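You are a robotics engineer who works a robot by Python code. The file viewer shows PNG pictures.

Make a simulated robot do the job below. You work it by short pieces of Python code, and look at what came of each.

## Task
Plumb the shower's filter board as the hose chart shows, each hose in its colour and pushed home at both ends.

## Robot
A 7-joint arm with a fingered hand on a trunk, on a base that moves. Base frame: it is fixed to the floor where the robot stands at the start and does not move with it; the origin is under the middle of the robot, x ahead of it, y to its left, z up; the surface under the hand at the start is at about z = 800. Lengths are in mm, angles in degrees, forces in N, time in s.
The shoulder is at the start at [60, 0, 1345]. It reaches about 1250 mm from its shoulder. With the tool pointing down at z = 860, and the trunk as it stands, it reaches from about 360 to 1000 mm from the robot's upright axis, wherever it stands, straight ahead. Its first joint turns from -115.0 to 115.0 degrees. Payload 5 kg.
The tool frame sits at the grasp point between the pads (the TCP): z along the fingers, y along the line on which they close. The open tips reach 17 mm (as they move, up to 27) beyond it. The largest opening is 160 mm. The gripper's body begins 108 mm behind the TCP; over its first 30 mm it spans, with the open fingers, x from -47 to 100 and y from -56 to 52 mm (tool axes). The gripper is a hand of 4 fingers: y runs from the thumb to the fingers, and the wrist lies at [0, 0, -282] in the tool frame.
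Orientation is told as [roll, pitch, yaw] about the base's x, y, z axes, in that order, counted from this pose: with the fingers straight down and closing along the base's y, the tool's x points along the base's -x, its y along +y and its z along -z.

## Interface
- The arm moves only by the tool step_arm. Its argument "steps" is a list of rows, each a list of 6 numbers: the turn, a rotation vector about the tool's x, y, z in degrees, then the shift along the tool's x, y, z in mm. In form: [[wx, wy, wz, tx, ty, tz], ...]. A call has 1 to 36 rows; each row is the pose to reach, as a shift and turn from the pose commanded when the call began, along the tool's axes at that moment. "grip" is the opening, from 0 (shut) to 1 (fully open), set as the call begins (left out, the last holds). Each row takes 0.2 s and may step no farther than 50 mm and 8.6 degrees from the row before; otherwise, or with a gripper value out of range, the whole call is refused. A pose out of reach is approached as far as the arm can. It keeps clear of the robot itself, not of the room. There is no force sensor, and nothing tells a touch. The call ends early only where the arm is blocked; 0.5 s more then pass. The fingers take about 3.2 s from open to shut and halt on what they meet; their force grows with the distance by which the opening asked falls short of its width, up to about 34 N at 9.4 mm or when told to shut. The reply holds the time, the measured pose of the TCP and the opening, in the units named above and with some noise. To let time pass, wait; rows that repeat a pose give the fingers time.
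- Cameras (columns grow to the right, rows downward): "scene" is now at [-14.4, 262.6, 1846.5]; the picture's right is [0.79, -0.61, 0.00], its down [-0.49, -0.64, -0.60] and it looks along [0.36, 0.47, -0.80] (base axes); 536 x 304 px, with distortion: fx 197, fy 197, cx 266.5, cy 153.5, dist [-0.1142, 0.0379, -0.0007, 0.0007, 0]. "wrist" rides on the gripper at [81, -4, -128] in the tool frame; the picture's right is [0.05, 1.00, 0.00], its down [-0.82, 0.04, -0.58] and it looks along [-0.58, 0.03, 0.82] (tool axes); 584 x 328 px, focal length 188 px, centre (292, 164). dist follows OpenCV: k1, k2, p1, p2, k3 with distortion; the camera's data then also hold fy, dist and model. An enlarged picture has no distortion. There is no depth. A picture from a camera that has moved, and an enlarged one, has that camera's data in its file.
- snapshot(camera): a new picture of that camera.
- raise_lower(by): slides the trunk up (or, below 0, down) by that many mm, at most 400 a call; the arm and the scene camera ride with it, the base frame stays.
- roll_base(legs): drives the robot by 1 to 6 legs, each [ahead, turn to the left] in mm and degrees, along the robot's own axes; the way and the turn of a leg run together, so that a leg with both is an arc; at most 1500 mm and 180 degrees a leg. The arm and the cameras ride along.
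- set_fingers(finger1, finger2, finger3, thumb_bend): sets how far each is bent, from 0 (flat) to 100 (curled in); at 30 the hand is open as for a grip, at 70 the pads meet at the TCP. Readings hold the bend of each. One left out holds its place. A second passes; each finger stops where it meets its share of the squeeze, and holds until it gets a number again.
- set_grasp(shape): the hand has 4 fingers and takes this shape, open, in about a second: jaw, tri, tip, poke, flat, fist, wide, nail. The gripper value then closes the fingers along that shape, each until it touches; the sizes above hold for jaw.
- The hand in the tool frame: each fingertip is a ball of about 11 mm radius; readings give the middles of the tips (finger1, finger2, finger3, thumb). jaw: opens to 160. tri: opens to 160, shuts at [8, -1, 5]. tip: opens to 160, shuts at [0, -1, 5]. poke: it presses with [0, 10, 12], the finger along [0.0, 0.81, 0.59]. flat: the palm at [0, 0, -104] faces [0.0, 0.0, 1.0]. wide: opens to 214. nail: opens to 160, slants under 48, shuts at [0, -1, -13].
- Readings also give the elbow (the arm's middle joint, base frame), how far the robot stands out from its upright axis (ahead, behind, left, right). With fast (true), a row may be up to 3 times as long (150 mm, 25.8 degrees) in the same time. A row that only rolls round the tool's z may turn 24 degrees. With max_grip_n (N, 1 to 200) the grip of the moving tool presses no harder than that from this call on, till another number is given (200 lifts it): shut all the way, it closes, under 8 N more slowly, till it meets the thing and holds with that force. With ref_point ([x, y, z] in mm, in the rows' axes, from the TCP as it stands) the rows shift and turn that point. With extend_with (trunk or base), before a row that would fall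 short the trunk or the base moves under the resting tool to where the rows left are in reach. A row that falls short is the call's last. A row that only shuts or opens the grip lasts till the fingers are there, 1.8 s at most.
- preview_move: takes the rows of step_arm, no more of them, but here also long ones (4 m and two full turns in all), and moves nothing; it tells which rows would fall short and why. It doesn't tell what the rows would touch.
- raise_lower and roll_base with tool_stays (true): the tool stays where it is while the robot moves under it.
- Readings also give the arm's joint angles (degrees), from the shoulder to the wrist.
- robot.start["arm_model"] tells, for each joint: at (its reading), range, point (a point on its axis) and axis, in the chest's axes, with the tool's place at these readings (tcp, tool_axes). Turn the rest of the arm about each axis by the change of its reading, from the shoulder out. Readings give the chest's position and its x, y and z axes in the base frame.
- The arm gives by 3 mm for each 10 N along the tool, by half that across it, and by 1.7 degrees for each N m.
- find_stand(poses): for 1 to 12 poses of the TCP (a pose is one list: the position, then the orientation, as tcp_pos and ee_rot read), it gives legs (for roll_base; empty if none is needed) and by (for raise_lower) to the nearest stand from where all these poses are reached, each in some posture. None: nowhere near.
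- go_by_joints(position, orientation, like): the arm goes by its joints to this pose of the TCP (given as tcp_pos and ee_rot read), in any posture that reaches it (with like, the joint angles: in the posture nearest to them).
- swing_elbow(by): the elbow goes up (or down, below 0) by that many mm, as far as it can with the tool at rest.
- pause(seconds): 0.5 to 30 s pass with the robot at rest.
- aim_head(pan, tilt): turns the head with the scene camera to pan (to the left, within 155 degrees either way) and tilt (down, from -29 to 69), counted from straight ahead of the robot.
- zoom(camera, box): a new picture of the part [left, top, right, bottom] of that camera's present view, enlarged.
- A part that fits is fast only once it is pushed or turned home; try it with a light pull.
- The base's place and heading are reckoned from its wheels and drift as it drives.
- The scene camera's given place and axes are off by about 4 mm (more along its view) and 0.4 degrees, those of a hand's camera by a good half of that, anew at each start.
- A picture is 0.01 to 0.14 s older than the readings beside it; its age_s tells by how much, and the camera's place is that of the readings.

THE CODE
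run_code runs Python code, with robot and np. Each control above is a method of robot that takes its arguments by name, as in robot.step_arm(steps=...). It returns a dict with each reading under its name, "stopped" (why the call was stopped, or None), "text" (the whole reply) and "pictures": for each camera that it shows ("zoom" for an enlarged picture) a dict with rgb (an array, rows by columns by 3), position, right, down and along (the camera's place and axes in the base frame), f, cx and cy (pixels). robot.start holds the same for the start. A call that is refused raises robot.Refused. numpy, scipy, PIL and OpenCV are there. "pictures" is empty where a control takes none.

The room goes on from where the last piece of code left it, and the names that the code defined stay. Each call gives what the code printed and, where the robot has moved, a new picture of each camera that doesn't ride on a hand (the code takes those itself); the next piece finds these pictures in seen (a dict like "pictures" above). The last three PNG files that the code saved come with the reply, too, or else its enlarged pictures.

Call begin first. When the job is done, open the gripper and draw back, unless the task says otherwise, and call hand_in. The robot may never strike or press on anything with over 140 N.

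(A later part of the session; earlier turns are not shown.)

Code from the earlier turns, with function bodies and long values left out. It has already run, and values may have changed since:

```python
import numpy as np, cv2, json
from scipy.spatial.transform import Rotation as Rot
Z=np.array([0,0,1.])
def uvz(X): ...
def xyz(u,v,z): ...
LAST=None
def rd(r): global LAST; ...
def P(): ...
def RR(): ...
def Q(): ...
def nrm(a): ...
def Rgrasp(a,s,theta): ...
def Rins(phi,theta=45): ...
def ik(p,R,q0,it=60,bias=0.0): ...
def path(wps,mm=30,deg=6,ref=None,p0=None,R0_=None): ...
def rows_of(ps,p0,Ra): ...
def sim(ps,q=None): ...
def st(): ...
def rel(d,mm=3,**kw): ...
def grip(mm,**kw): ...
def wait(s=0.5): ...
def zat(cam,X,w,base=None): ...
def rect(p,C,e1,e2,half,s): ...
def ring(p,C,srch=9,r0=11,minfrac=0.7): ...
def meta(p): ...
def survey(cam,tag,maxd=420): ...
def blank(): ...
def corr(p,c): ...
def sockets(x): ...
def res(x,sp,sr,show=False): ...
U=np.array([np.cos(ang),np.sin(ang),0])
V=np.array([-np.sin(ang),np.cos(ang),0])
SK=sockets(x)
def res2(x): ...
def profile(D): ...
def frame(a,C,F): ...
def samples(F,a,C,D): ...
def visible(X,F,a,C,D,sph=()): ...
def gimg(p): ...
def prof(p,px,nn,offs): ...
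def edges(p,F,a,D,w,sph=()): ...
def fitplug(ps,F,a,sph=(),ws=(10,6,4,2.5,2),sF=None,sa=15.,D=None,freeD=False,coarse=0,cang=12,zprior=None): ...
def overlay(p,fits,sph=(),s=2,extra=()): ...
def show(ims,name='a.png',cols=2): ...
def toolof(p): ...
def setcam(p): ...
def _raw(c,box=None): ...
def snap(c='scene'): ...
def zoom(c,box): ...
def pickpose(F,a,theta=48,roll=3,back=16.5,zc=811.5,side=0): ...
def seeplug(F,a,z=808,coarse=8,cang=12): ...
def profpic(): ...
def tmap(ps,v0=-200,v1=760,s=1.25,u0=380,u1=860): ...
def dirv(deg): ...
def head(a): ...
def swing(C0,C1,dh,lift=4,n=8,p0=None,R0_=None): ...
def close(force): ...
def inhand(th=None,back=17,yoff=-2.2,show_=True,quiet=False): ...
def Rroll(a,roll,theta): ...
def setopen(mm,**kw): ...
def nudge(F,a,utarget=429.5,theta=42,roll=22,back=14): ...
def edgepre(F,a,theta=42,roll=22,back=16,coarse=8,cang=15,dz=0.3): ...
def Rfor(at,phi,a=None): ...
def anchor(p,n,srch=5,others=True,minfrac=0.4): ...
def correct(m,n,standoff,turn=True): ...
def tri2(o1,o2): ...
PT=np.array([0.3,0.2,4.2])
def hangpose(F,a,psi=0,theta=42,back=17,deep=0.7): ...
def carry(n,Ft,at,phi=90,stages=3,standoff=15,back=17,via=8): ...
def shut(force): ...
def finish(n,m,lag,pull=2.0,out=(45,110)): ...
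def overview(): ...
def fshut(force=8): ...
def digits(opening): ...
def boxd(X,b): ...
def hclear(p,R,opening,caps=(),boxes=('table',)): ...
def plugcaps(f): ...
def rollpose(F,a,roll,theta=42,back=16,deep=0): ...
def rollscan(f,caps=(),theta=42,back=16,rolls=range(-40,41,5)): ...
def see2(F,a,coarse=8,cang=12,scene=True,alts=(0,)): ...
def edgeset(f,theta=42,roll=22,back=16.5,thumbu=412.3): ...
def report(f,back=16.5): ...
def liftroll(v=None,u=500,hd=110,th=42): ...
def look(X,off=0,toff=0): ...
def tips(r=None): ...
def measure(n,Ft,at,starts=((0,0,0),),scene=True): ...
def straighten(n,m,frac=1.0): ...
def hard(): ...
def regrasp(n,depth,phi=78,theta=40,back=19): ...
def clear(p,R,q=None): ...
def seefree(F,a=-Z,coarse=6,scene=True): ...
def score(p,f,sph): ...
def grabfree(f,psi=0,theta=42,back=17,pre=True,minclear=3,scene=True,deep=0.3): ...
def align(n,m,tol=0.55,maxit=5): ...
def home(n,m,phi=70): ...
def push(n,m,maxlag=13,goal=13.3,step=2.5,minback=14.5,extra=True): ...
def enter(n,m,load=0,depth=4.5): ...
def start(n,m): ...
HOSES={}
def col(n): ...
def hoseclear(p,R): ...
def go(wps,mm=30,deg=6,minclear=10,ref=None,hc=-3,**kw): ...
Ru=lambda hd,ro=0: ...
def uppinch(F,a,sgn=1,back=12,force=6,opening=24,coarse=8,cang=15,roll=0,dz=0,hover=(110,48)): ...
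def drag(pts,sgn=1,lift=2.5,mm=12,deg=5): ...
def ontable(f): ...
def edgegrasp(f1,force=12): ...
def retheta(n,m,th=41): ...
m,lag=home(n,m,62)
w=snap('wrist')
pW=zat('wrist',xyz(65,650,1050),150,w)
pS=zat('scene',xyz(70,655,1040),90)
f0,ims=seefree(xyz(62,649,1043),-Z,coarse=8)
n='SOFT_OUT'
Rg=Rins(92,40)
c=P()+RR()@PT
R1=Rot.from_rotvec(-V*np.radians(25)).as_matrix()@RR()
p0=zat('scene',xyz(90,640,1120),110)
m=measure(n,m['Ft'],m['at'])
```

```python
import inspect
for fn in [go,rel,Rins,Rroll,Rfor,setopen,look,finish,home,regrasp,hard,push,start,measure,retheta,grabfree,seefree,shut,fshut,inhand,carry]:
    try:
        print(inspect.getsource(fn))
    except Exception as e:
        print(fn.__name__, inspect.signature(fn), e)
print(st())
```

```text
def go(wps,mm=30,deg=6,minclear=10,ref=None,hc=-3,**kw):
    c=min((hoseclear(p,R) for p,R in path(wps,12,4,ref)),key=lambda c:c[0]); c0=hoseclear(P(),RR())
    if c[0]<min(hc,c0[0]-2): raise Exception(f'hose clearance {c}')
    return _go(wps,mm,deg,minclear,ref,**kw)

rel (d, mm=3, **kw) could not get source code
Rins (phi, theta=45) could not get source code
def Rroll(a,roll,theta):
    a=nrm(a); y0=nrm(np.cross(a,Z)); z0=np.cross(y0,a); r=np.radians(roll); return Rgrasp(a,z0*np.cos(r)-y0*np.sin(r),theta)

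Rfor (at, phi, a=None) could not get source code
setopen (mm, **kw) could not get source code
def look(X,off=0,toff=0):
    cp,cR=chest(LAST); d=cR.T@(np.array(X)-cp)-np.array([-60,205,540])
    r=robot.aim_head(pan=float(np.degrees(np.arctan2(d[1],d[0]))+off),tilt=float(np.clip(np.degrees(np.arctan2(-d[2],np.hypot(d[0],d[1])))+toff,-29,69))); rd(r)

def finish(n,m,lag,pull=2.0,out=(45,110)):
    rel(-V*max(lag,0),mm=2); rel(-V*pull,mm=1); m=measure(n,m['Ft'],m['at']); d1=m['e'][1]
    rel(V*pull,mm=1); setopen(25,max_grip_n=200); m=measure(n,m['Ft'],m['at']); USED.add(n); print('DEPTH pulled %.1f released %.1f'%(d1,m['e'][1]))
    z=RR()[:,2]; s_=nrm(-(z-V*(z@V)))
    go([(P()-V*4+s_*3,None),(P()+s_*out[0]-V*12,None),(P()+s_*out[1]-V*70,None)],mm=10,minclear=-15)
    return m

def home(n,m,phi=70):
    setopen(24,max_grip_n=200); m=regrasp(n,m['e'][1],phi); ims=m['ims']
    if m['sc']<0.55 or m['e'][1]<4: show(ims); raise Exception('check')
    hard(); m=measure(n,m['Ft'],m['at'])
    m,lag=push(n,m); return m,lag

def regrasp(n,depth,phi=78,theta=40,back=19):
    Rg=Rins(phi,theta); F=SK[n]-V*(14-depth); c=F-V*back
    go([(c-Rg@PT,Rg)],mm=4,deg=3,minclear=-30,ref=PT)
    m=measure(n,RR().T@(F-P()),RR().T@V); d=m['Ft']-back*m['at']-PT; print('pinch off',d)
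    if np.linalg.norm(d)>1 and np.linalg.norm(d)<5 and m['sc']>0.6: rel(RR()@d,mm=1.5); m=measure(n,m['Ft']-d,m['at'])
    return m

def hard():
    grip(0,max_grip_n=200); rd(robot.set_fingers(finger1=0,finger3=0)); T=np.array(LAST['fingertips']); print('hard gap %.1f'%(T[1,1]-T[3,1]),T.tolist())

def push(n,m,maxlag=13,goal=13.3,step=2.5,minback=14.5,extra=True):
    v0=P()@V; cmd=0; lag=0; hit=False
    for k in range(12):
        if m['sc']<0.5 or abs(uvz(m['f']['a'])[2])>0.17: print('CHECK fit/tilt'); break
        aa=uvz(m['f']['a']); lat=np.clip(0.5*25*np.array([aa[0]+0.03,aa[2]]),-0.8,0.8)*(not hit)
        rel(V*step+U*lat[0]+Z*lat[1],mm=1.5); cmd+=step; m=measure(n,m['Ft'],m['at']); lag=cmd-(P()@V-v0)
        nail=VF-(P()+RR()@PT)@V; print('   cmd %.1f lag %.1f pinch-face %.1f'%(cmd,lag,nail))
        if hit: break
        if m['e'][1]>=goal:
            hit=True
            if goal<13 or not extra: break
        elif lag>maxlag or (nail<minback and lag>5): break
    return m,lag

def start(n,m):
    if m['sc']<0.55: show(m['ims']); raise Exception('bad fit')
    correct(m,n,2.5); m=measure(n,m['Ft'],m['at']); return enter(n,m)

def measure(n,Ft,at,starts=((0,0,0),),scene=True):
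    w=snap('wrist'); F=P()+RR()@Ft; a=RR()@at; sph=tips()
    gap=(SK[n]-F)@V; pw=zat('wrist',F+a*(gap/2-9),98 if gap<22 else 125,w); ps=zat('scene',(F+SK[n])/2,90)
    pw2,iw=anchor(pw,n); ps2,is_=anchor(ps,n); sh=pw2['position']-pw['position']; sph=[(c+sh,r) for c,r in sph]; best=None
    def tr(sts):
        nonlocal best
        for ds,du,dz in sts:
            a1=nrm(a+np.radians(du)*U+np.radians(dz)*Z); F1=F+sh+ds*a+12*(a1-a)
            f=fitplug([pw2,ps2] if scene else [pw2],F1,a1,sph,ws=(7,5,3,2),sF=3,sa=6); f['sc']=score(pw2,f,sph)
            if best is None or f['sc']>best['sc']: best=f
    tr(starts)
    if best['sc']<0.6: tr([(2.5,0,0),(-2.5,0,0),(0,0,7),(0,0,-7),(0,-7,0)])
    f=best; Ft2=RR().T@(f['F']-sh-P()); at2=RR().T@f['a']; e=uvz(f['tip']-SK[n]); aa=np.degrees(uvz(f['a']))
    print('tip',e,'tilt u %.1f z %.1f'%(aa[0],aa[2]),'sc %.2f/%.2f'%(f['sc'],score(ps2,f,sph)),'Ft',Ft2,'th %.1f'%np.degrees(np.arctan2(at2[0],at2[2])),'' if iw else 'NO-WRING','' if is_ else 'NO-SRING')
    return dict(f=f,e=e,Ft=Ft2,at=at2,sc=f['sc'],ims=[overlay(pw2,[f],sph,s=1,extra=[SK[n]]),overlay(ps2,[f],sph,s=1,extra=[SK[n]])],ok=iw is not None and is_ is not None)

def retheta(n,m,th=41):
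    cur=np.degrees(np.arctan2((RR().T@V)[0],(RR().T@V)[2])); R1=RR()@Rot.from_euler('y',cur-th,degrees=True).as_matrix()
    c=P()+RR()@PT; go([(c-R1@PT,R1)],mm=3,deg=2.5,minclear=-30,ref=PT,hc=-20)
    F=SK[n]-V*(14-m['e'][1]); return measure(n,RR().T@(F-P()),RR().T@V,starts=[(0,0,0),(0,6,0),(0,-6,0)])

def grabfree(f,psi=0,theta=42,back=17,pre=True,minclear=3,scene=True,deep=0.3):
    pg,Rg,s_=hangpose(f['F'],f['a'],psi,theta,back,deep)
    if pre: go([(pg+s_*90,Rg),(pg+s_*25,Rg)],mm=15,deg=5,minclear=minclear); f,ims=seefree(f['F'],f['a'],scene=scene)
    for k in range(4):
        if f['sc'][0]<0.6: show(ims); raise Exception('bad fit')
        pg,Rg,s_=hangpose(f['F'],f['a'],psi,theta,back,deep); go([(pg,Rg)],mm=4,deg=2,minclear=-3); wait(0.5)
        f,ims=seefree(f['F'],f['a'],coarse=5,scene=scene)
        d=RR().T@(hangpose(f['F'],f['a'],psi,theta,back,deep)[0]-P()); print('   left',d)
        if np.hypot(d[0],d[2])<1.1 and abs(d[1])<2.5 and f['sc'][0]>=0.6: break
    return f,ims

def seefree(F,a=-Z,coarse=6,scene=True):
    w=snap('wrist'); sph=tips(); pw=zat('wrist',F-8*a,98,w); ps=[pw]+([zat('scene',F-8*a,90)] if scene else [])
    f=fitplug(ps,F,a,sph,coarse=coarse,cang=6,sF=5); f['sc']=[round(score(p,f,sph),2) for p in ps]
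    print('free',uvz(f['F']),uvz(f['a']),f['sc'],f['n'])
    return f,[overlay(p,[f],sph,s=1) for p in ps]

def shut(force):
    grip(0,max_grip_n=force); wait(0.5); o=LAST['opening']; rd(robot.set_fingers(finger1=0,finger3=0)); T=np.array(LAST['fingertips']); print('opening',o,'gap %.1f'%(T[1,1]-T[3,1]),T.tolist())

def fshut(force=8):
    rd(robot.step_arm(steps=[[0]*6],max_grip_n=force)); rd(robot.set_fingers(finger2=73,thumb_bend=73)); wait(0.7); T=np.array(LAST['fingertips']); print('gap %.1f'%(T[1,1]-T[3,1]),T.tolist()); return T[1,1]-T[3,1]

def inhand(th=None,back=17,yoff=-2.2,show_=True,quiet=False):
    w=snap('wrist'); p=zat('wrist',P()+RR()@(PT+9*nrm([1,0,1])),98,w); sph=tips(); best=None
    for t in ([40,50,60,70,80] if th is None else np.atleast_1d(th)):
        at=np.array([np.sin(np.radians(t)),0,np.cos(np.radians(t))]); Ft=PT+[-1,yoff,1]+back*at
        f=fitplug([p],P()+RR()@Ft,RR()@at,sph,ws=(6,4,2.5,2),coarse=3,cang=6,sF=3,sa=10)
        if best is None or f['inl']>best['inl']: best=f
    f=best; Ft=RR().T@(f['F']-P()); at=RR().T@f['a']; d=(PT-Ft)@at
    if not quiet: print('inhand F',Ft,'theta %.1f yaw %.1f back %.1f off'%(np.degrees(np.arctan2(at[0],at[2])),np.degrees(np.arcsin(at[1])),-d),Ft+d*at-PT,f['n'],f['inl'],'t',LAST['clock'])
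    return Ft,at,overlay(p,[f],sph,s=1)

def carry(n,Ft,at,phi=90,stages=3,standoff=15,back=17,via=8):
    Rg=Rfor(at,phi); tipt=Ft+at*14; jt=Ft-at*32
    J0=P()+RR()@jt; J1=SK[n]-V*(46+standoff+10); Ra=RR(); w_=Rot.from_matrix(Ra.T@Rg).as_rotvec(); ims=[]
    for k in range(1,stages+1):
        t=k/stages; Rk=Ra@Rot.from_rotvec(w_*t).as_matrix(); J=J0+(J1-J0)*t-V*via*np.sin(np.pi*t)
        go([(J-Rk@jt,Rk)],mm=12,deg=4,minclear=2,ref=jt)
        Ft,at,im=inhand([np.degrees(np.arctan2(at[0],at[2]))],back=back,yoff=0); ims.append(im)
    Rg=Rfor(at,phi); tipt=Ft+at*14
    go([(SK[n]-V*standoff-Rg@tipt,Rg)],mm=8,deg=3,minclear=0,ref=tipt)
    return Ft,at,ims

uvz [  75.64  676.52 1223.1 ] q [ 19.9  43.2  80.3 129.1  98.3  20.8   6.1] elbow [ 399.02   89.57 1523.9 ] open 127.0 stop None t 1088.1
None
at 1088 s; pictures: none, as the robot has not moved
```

```python
w=snap('wrist'); s=snap('scene')
z1=zat('scene',SK['SOFT_OUT']-V*60-Z*90,420)
show([s['rgb'],w['rgb'],z1['rgb']]) if False else None
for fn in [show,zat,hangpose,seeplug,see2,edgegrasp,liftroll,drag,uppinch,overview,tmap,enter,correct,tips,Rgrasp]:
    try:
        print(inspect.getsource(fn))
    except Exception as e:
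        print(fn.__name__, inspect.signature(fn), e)
```

```text
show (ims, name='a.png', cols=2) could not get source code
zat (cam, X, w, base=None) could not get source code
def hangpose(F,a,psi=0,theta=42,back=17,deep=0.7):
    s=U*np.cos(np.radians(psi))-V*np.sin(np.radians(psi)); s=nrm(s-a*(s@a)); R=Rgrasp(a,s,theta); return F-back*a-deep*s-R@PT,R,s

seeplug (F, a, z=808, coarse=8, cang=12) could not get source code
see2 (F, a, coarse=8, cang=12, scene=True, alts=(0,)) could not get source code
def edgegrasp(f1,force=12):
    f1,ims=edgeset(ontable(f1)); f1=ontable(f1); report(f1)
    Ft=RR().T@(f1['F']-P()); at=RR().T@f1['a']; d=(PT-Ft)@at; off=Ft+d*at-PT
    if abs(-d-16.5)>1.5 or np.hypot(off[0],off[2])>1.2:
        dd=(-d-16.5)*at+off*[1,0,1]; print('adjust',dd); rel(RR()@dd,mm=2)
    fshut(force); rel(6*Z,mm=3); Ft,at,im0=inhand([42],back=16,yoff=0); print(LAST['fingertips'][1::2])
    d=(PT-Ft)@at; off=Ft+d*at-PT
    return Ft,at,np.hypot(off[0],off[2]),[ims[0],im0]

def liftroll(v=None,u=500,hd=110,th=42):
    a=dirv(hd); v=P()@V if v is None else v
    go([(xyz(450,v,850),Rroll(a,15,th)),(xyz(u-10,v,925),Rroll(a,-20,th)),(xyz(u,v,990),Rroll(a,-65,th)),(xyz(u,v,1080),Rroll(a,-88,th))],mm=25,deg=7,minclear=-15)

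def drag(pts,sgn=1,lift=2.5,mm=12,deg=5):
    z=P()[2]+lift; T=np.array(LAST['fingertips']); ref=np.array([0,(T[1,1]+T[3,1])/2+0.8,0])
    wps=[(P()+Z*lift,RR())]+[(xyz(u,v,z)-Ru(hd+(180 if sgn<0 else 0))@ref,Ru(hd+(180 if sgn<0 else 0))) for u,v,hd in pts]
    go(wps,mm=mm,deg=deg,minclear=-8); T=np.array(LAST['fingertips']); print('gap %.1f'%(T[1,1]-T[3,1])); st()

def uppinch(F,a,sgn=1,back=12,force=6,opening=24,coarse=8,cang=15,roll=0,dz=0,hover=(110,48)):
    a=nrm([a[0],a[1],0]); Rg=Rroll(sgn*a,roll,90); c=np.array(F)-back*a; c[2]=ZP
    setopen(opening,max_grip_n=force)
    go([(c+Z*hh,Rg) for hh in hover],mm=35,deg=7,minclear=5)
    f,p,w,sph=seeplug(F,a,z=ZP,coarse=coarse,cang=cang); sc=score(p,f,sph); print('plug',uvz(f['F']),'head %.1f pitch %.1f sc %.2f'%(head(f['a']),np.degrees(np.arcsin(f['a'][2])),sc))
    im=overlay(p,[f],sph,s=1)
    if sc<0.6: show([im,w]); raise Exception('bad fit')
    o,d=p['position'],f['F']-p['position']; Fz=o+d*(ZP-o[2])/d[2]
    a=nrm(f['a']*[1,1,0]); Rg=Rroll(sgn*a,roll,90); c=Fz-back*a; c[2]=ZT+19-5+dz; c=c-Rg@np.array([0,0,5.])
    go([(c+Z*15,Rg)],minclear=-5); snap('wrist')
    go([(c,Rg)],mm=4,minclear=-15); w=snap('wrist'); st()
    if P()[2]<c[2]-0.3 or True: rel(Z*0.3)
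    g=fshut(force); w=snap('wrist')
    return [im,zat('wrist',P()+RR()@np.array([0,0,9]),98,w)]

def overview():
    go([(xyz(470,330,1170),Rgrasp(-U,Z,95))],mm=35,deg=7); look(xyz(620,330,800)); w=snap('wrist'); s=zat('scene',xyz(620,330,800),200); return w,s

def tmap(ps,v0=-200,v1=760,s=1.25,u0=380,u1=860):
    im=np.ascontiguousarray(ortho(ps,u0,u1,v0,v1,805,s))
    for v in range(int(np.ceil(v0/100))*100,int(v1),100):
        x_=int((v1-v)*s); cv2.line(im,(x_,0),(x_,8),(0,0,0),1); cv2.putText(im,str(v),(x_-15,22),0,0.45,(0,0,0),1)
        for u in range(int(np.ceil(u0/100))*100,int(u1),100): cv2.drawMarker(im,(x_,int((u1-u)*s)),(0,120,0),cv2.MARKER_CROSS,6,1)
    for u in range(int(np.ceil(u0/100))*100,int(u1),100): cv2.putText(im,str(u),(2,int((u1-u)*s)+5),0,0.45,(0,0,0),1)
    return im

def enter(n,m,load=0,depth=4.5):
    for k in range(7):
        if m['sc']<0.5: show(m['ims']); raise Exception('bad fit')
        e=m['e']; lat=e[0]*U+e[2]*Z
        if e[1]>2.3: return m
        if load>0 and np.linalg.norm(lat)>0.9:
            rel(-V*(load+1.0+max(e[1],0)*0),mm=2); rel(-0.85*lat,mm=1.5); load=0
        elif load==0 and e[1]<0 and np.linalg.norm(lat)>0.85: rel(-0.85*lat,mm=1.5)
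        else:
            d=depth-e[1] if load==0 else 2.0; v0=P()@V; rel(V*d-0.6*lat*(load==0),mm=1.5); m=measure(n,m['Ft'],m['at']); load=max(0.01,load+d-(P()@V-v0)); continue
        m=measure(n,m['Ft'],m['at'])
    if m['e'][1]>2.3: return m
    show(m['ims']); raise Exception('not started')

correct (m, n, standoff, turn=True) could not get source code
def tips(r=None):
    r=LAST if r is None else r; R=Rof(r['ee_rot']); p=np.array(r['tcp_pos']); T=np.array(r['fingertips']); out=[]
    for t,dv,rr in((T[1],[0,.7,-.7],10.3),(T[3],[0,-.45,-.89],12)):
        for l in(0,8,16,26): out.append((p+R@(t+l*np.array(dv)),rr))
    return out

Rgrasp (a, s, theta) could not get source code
at 1088 s; pictures: 2157_zoom.png
```

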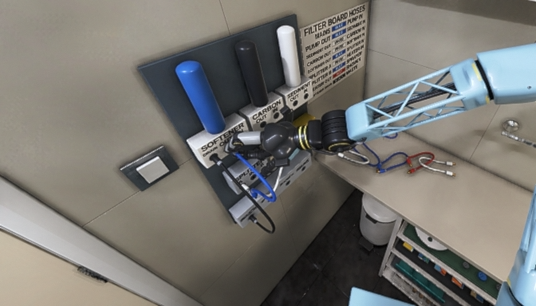

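```python
z1=zat('scene',xyz(75,630,1110),130); z2=zat('wrist',xyz(70,640,1060),200,w)
show([z1,w,z2])
```

```text
at 1088 s; pictures: a.png
```

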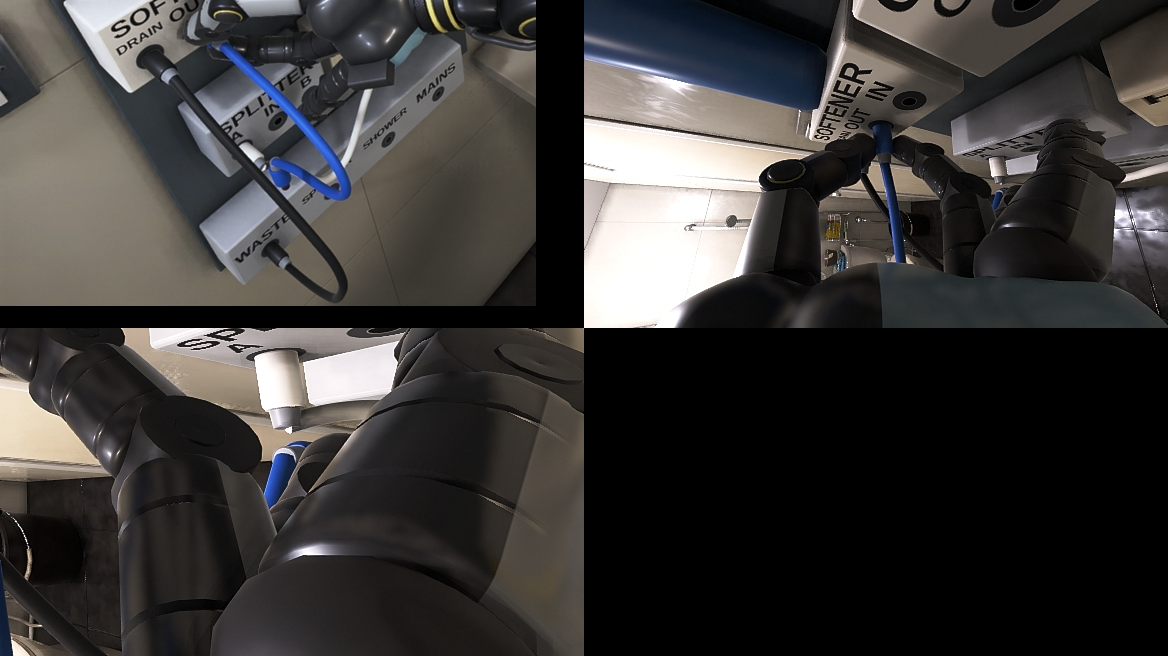

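```python
ps=zat('scene',xyz(70,648,1050),70)
f=fitplug([ps],xyz(72,648,1042),-Z,[],coarse=8,cang=6,sF=5); print(uvz(f['F']),uvz(f['a']),score(ps,f,[]))
c=P()+RR()@PT
for ph in (67,55,45,35):
    Rg=Rins(ph,40); print(ph,clear(c-Rg@PT,Rg),hoseclear(c-Rg@PT,Rg))
print(uvz(c),[uvz(RR()[:,i]) for i in range(3)])
show([overlay(ps,[f],[],s=1),ps])
```

```text
[  74.44  658.87 1023.6 ] [-0.   -0.02 -1.  ] 0.6176470588235294
67 (3.8, 'row1', 13) (18.2, 'black', 0, 11)
55 (3.8, 'row1', 13) (12.1, 'black', 0, 11)
45 (3.8, 'row1', 13) (7.3, 'black', 0, 11)
35 (3.8, 'row1', 13) (3.5, 'black', 0, 11)
[  73.44  679.93 1221.95] [array([0.71, 0.64, 0.3 ]), array([ 0.39, -0.  , -0.92]), array([-0.59,  0.77, -0.25])]
at 1088 s; pictures: a.png
```

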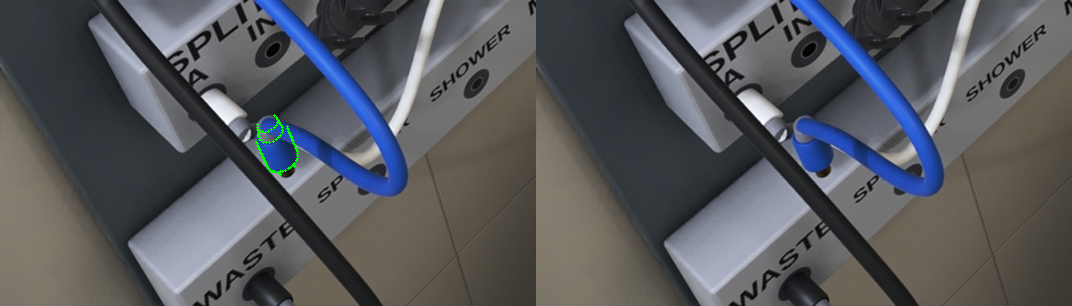

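```python
c=P()+RR()@PT
Rg=Rins(47,40); go([(c-Rg@PT,Rg)],mm=3,deg=3,minclear=-30,ref=PT); wait(1); st()
ps=zat('scene',xyz(70,648,1050),70); w=snap('wrist')
f=fitplug([ps],xyz(72,648,1042),-Z,[],coarse=10,cang=6,sF=5); print(uvz(f['F']),uvz(f['a']),score(ps,f,[]))
show([ps,w,zat('scene',xyz(75,630,1110),130)])
```

```text
uvz [  74.52  676.35 1222.4 ] q [ 20.9  32.4  83.1 128.6  93.3  12.9   5.4] elbow [ 324.71   81.29 1583.5 ] open 126.7 stop None t 1091.2
[  70.32  649.33 1041.03] [ 0.15 -0.02 -0.99] 0.45098039215686275
at 1092 s; pictures: scene, a.png
```

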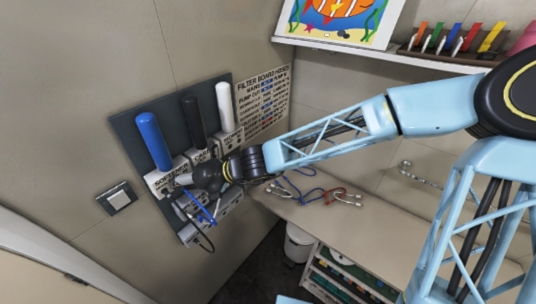

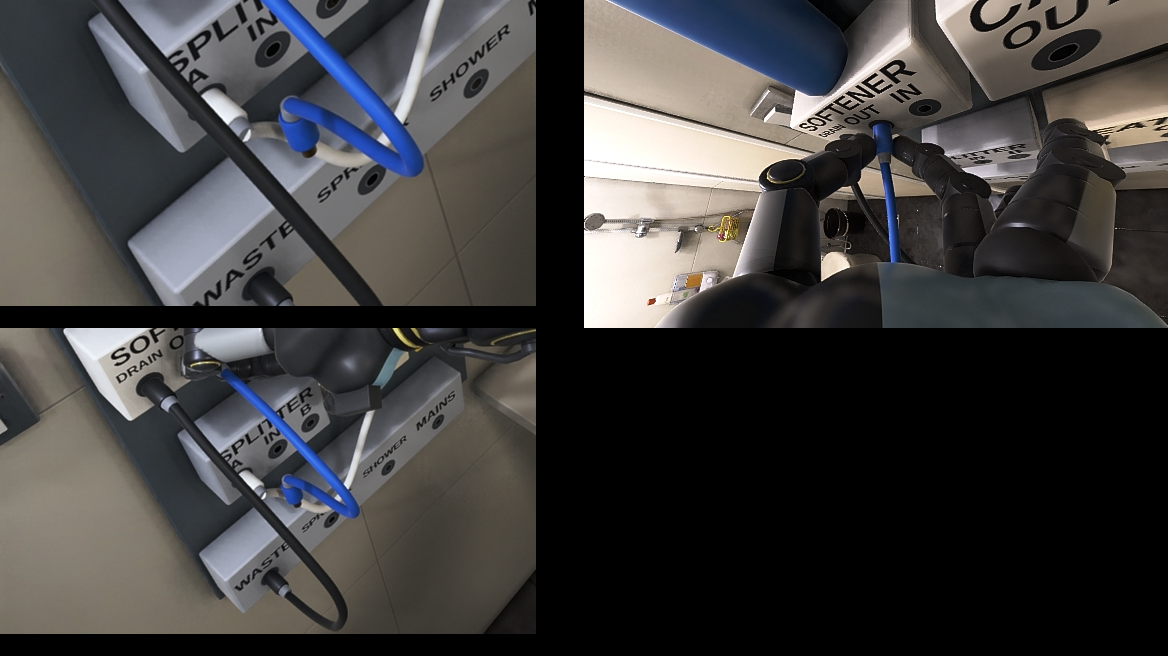

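```python
setopen(25,max_grip_n=200)
m=measure(n,RR().T@(SK[n]-P()),RR().T@V)
z=RR()[:,2]; s_=nrm(-(z-V*(z@V)))
go([(P()-V*4+s_*3,None),(P()+s_*45-V*12,None),(P()+s_*100+U*30-V*50,None)],mm=10,minclear=-15); wait(1); st()
ps=zat('scene',xyz(80,648,1050),70); w=snap('wrist')
show([m['ims'][0],ps,w,zat('scene',xyz(75,630,1110),130)])
```

```text
tip [-0.54 13.22 -0.1 ] tilt u -1.3 z 2.7 sc 0.85/0.51 Ft [12.98  0.06 17.77] th 40.7  NO-SRING
uvz [ 178.82  627.27 1290.2 ] q [ 42.2  19.2  85.7 124.5  68.1  35.9  32.2] elbow [ 225.55   14.15 1634.4 ] open 25.2 stop None t 1098.6
at 1099 s; pictures: scene, a.png
```

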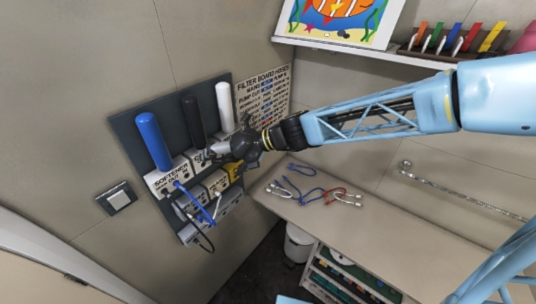

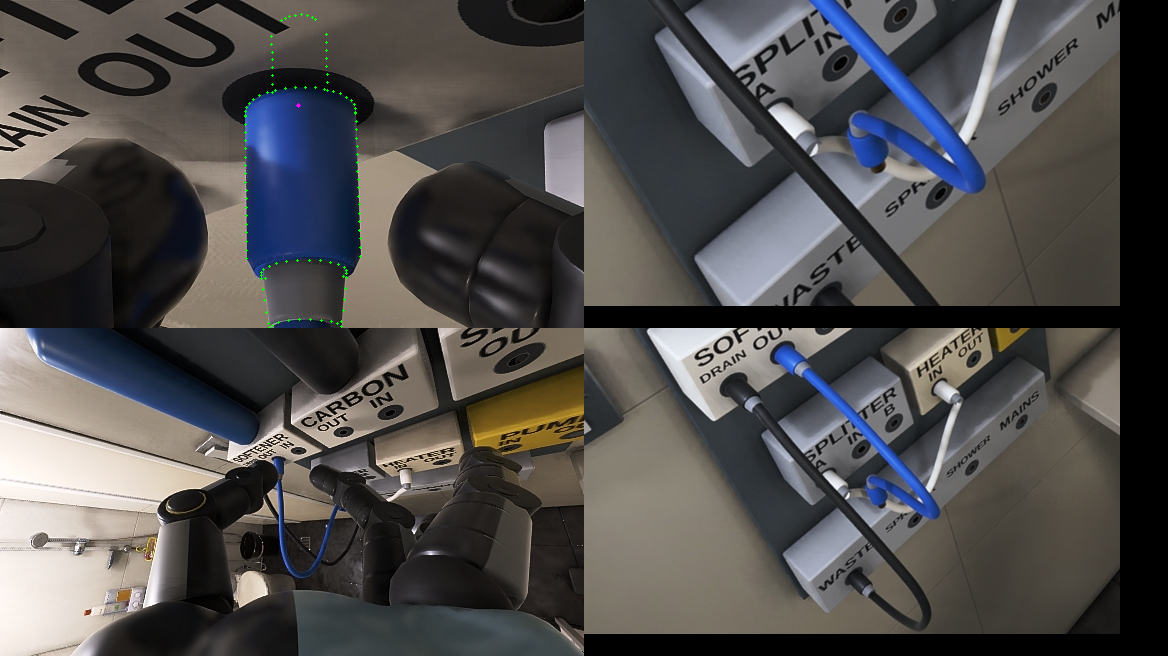

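```python
F0=xyz(84,648,1042)
HOSES['b1']=np.array([xyz(*p) for p in [(75,667,1220),(75,630,1212),(76,585,1190),(78,548,1155),(80,540,1130),(82,560,1105),(83,610,1090),(84,648,1078)]]) if isinstance(HOSES['black'],np.ndarray) else [xyz(*p) for p in [(75,667,1220),(75,630,1212),(76,585,1190),(78,548,1155),(80,540,1130),(82,560,1105),(83,610,1090),(84,648,1078)]]
print(type(HOSES['black']),np.round([uvz(p) for p in HOSES['black']]).tolist())
for tau in (0,10,20,30):
  for psi in (0,10,20,30):
    for th in (42,55):
        a=-Z*np.cos(np.radians(tau))+V*np.sin(np.radians(tau)); J=F0+Z*32
        pg,Rg,s_=hangpose(J+32*a,a,psi,th,17,0.3)
        print(tau,psi,th,clear(pg,Rg),hoseclear(pg,Rg))
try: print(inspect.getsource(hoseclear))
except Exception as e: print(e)
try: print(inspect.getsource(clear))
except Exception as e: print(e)
```

```text
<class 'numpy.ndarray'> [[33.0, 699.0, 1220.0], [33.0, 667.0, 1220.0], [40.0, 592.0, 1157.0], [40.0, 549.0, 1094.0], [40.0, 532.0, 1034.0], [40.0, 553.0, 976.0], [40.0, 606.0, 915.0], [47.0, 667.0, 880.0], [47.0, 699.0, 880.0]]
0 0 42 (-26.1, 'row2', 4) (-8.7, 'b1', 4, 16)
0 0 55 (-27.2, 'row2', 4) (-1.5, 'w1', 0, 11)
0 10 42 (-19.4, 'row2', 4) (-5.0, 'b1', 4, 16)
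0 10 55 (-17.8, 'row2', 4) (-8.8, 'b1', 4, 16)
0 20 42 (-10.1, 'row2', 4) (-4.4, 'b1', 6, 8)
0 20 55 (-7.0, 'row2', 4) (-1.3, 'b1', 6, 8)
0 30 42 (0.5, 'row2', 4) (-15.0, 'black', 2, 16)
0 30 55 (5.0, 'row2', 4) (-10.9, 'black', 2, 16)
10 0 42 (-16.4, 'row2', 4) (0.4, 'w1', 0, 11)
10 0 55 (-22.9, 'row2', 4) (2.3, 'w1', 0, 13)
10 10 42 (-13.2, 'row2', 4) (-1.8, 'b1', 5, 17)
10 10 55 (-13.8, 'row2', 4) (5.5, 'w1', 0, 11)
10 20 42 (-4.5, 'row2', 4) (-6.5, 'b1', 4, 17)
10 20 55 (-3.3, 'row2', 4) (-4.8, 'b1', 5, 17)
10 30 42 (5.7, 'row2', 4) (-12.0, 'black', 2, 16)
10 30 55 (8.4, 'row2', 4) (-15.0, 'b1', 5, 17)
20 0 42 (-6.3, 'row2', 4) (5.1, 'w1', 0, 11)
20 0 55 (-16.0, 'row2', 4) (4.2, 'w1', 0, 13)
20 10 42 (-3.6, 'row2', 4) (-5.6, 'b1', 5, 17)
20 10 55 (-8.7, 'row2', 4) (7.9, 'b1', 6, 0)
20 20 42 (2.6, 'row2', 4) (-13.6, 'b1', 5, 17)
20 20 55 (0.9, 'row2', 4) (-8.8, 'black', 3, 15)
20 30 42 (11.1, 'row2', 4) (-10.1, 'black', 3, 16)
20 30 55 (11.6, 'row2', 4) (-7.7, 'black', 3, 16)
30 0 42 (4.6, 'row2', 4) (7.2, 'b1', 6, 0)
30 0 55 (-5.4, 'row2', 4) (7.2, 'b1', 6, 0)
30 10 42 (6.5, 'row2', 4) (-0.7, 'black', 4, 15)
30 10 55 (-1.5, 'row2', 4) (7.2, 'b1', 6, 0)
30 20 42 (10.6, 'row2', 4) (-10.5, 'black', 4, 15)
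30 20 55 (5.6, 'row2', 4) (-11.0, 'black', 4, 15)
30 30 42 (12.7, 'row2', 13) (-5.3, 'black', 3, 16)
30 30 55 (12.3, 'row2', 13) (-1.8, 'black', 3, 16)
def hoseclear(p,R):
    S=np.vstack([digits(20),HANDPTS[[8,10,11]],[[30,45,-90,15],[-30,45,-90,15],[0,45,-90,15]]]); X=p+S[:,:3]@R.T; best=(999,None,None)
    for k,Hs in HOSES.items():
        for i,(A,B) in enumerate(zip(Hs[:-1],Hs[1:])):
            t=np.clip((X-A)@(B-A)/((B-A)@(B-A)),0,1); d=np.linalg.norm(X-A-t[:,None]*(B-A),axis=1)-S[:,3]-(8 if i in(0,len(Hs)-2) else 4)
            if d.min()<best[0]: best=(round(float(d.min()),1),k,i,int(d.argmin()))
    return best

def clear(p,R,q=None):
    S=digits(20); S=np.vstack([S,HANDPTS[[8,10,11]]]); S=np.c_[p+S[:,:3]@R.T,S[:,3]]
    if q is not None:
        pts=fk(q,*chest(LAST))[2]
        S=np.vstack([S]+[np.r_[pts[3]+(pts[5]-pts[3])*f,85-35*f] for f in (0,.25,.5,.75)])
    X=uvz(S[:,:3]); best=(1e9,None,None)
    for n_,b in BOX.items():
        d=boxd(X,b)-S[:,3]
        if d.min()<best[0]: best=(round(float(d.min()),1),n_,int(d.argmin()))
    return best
at 1099 s; pictures: none, as the robot has not moved
```

```python
def tiltpose(F,tau,psi=0,th=42,back=17,deep=0.3):
    a=-Z*np.cos(np.radians(tau))+V*np.sin(np.radians(tau)); J=F+Z*32
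    return hangpose(J+32*a,a,psi,th,back,deep)
pg,Rg,s_=tiltpose(F0,28,3,44)
p1=pg+U*80-V*12+Z*15
print(uvz(p1),clear(p1,Rg),hoseclear(p1,Rg))
go([(xyz(230,610,1180),Rg),(p1,Rg)],mm=20,deg=6,minclear=3); wait(0.5); st()
w=snap('wrist'); ps=zat('scene',xyz(80,648,1050),70)
show([w,ps,zat('wrist',F0,150,w)])
```

```text
[ 166.41  641.6  1078.65] (18.2, 'row2', 2) (34.5, 'w1', 6, 0)
uvz [ 166.75  641.84 1076.8 ] q [  0.7  37.2  46.  112.6  37.7  45.6 115.3] elbow [ 343.67  182.96 1545.4 ] open 25.3 stop None t 1104.0
at 1104 s; pictures: scene, a.png
```

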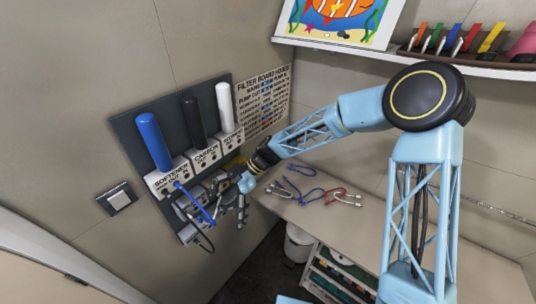

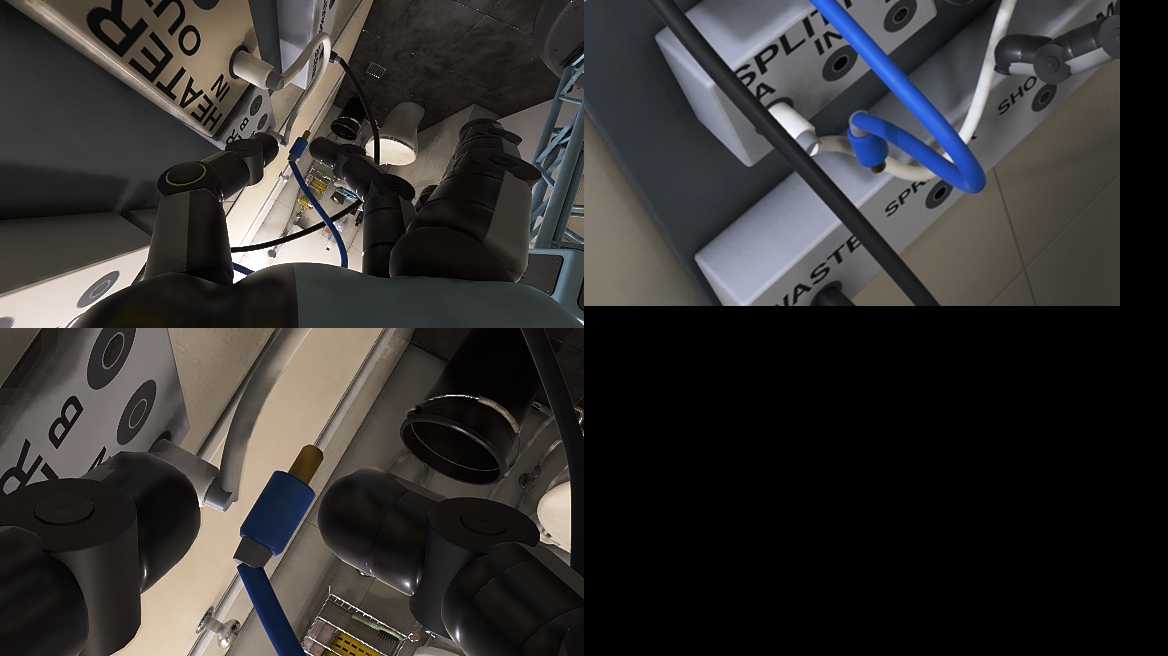

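```python
pw=zat('wrist',F0,150,w)
f,ims=seefree(xyz(84,648,1040),-Z,coarse=10)
show(ims)
```

```text
(o1, o2)
free [  85.35  648.5  1039.63] [ 0.01  0.   -1.  ] [0.88, 0.75] 117
at 1104 s; pictures: a.png
```

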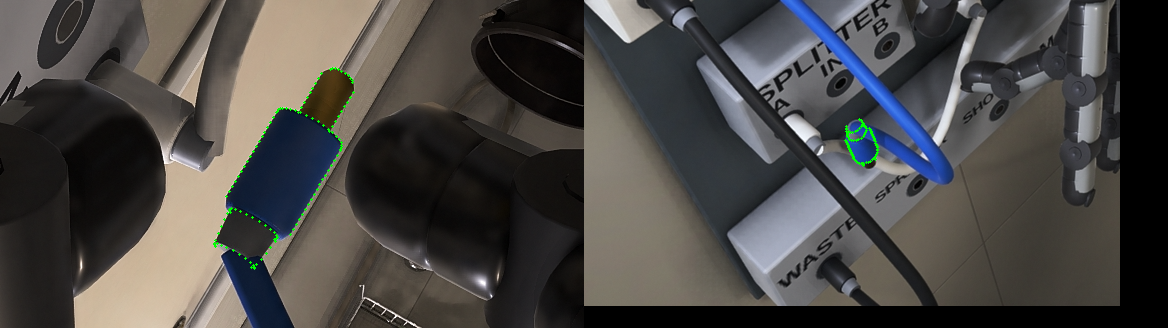

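```python
F0=f['F'].copy()
HOSES['b1']=np.array([xyz(*p) for p in [(75,667,1220),(75,630,1212),(78,585,1190),(82,548,1155),(84,540,1130),(85,560,1105),(85,610,1090),(85,646,1073)]])
setopen(27,max_grip_n=9)
pg,Rg,s_=tiltpose(F0,30,5,42)
y=Rg[:,1]; print(uvz(y))
for d in (6,3,0,-3): print(d,clear(pg+y*d,Rg),hoseclear(pg+y*d,Rg))
go([(pg+y*6+s_*45,Rg),(pg+y*6+s_*22,Rg)],mm=8,deg=3,minclear=0); wait(0.5)
f,ims=seefree(F0,-Z,coarse=5); F0=f['F'].copy()
pg,Rg,s_=tiltpose(F0,30,5,42)
go([(pg+y*6,Rg)],mm=4,deg=3,minclear=0); wait(0.5); st()
f,ims2=seefree(F0,-Z,coarse=5); show(ims+ims2+[snap('wrist')])
```

```text
[-0.08 -0.86 -0.5 ]
6 (6.0, 'row2', 4) (4.6, 'b1', 6, 0)
3 (4.5, 'row2', 4) (6.9, 'b1', 6, 0)
0 (3.3, 'row2', 4) (8.1, 'b1', 6, 6)
-3 (2.5, 'row2', 4) (6.1, 'b1', 6, 6)
free [  85.23  647.65 1039.94] [ 0.01 -0.   -1.  ] [0.87, 0.74] 136
uvz [  88.08  646.83 1059.7 ] q [ -0.7  38.2  52.4 119.9  44.3  32.1 112.4] elbow [ 340.3  192.6 1543.2] open 26.7 stop None t 1110.2
free [  85.18  646.84 1039.67] [ 0.02 -0.   -1.  ] [0.9, 0.69] 113
at 1111 s; pictures: scene, a.png
```

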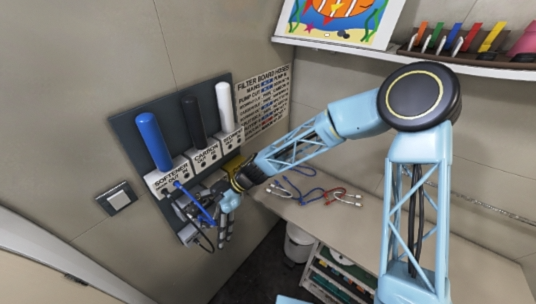

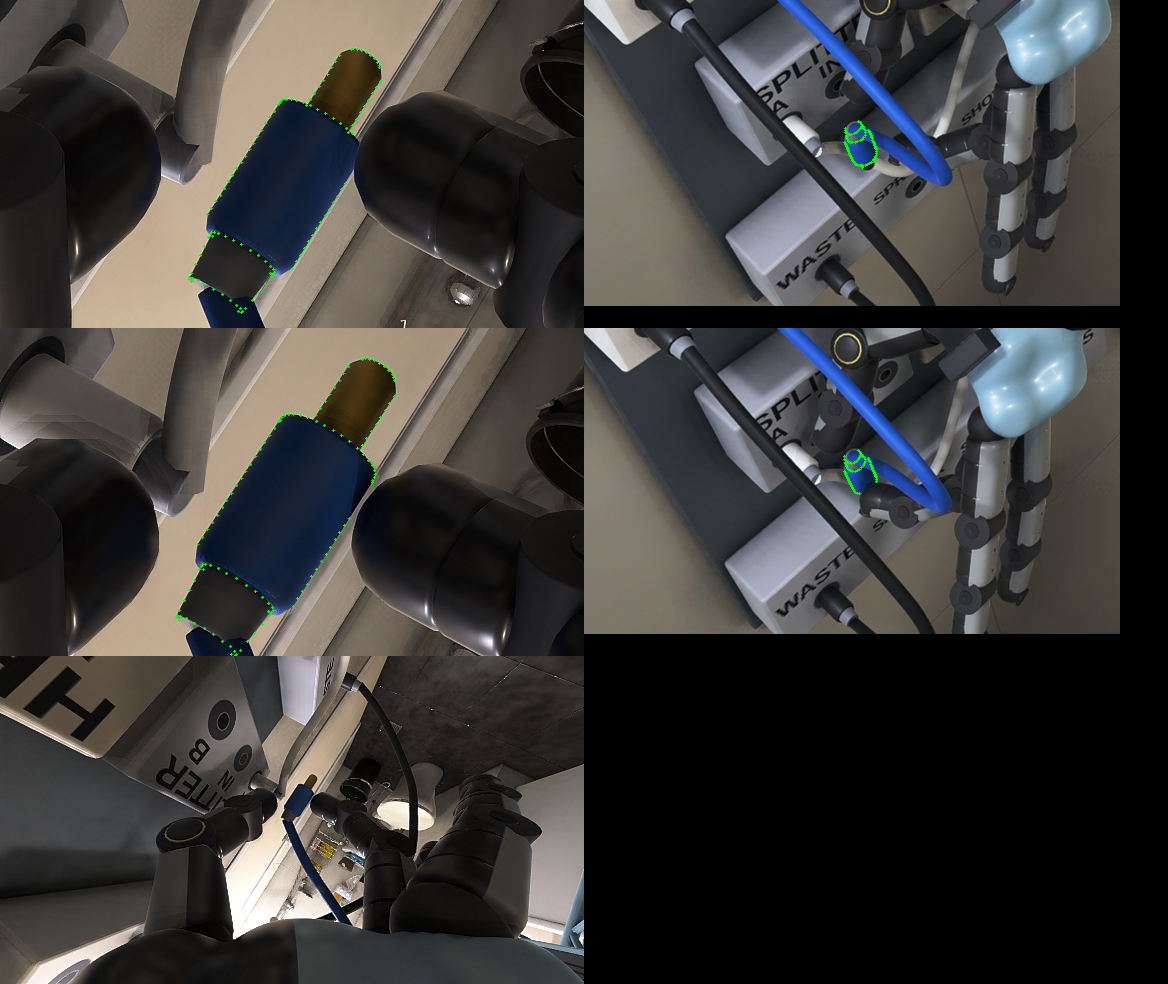

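```python
def inh(f):
    Ft=RR().T@(f['F']-P()); at=RR().T@f['a']; d=(PT-Ft)@at; off=Ft+d*at-PT
    print('  rel: theta %.1f yaw %.1f back %.1f off'%(np.degrees(np.arctan2(at[0],at[2])),np.degrees(np.arcsin(at[1])),-d),off); return Ft,at,-d,off
inh(f); allim=[]
J=f['F']-32*f['a']
for tau in (12,22):
    rel(-RR()[:,1]*4.5,mm=1.5); wait(0.4)
    a=-Z*np.cos(np.radians(tau))+V*np.sin(np.radians(tau))
    f,ims=seefree(J+32*a,a,coarse=4); inh(f); allim+=ims; J=f['F']-32*f['a']; print(uvz(J))
show(allim)
```

```text
rel: theta 45.8 yaw 30.2 back 16.6 off [-0.76  1.52 -0.49]
Traceback (most recent call last):
  File "code135", line 7, in <module>
    rel(-RR()[:,1]*4.5,mm=1.5); wait(0.4)
                                ~~~~^^^^^
Refused: 0.4 is not a number from 0.5 to 30
at 1112 s; pictures: scene
```

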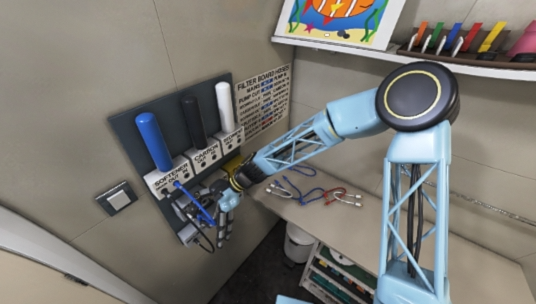

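```python
allim=[]
for tau in (9,20):
    if tau==20: rel(-RR()[:,1]*4.5,mm=1.5); wait(0.5)
    a=-Z*np.cos(np.radians(tau))+V*np.sin(np.radians(tau))
    f,ims=seefree(J+32*a,a,coarse=4); inh(f); allim+=ims; J=f['F']-32*f['a']; print(uvz(J))
show(allim); st()
```

```text
free [  86.87  651.72 1041.47] [ 0.01  0.02 -1.  ] [0.87, 0.71] 126
  rel: theta 45.2 yaw 28.8 back 16.8 off [ 0.14  2.5  -2.09]
[  86.57  651.04 1073.46]
free [  89.27  660.85 1044.25] [ 0.08  0.27 -0.96] [0.31, 0.5] 62
  rel: theta 47.9 yaw 14.1 back 16.4 off [ 1.52  1.5  -2.24]
[  86.75  652.23 1074.97]
uvz [  88.07  656.56 1063.15] q [ -1.7  38.1  51.8 118.7  43.9  32.7 113.4] elbow [ 336.89  200.29 1541.4 ] open 26.7 stop None t 1115.7
at 1116 s; pictures: scene, a.png
```

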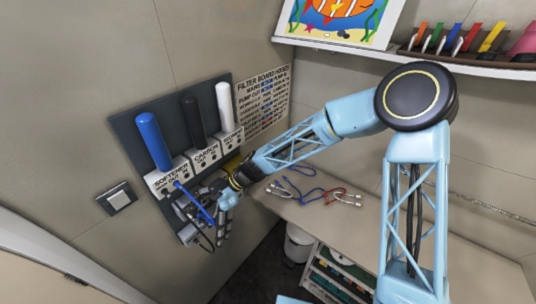

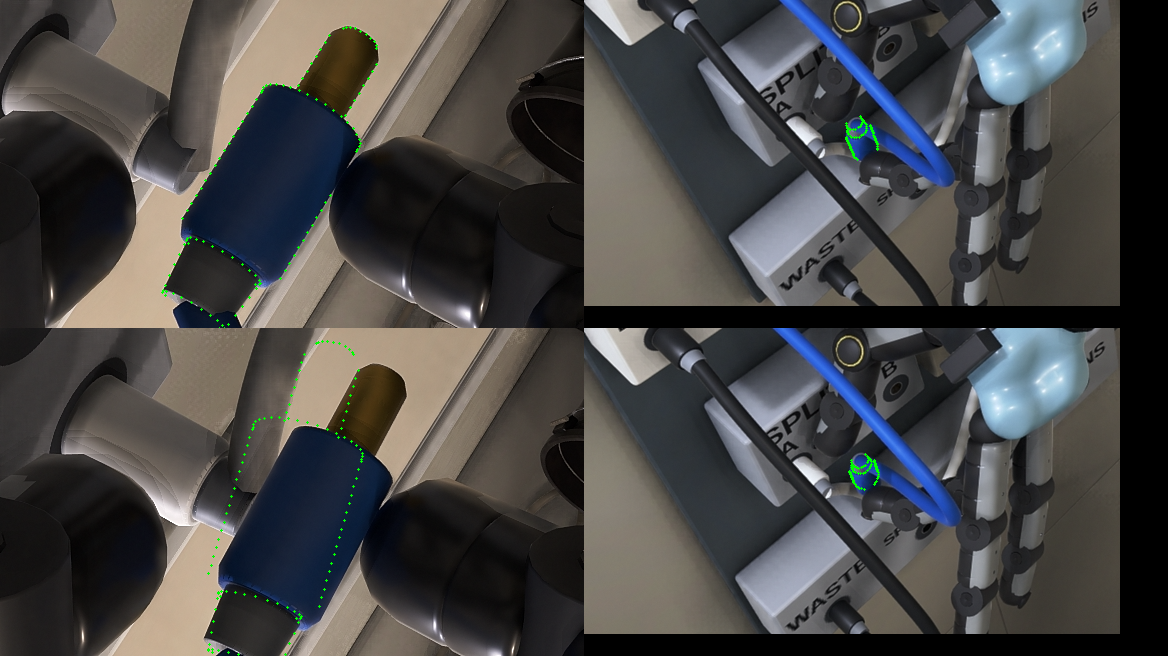

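```python
T=np.array(LAST['fingertips']); print(T)
th_=P()+RR()@T[3]; print('thumb',uvz(th_))
rel(-V*20-Z*5-U*1.0,mm=3); wait(0.5)
f,ims=seefree(xyz(85.2,646,1039.7),-Z,coarse=4); inh(f); allim=ims
th_=P()+RR()@T[3]; print('thumb',uvz(th_))
rel(-V*18,mm=3); wait(0.7)
th_=P()+RR()@T[3]; print('thumb',uvz(th_))
Fg=xyz(85,uvz(th_)[1]-20,1038)
f,ims=seefree(Fg,-Z,coarse=6); inh(f); allim+=ims
show(allim+[snap('wrist')])
```

```text
[[ 30.7 123.9 -14.8]
 [ -0.6  23.6   6.9]
 [-30.5 125.  -14.3]
 [ -0.5 -26.3   3.5]]
thumb [  87.38  680.54 1074.48]
free [  83.79  643.63 1037.88] [ 0.01 -0.   -1.  ] [0.9, 0.72] 132
  rel: theta 45.2 yaw 30.2 back 16.7 off [ 1.06 -3.69  1.99]
thumb [  85.79  661.69 1068.78]
thumb [  84.59  642.1  1068.89]
free [  82.54  616.53 1039.37] [-0.07 -0.01 -1.  ] [0.26, 0.34] 49
  rel: theta 40.2 yaw 30.7 back 15.2 off [-0.49  2.69 -1.68]
at 1122 s; pictures: scene, a.png
```

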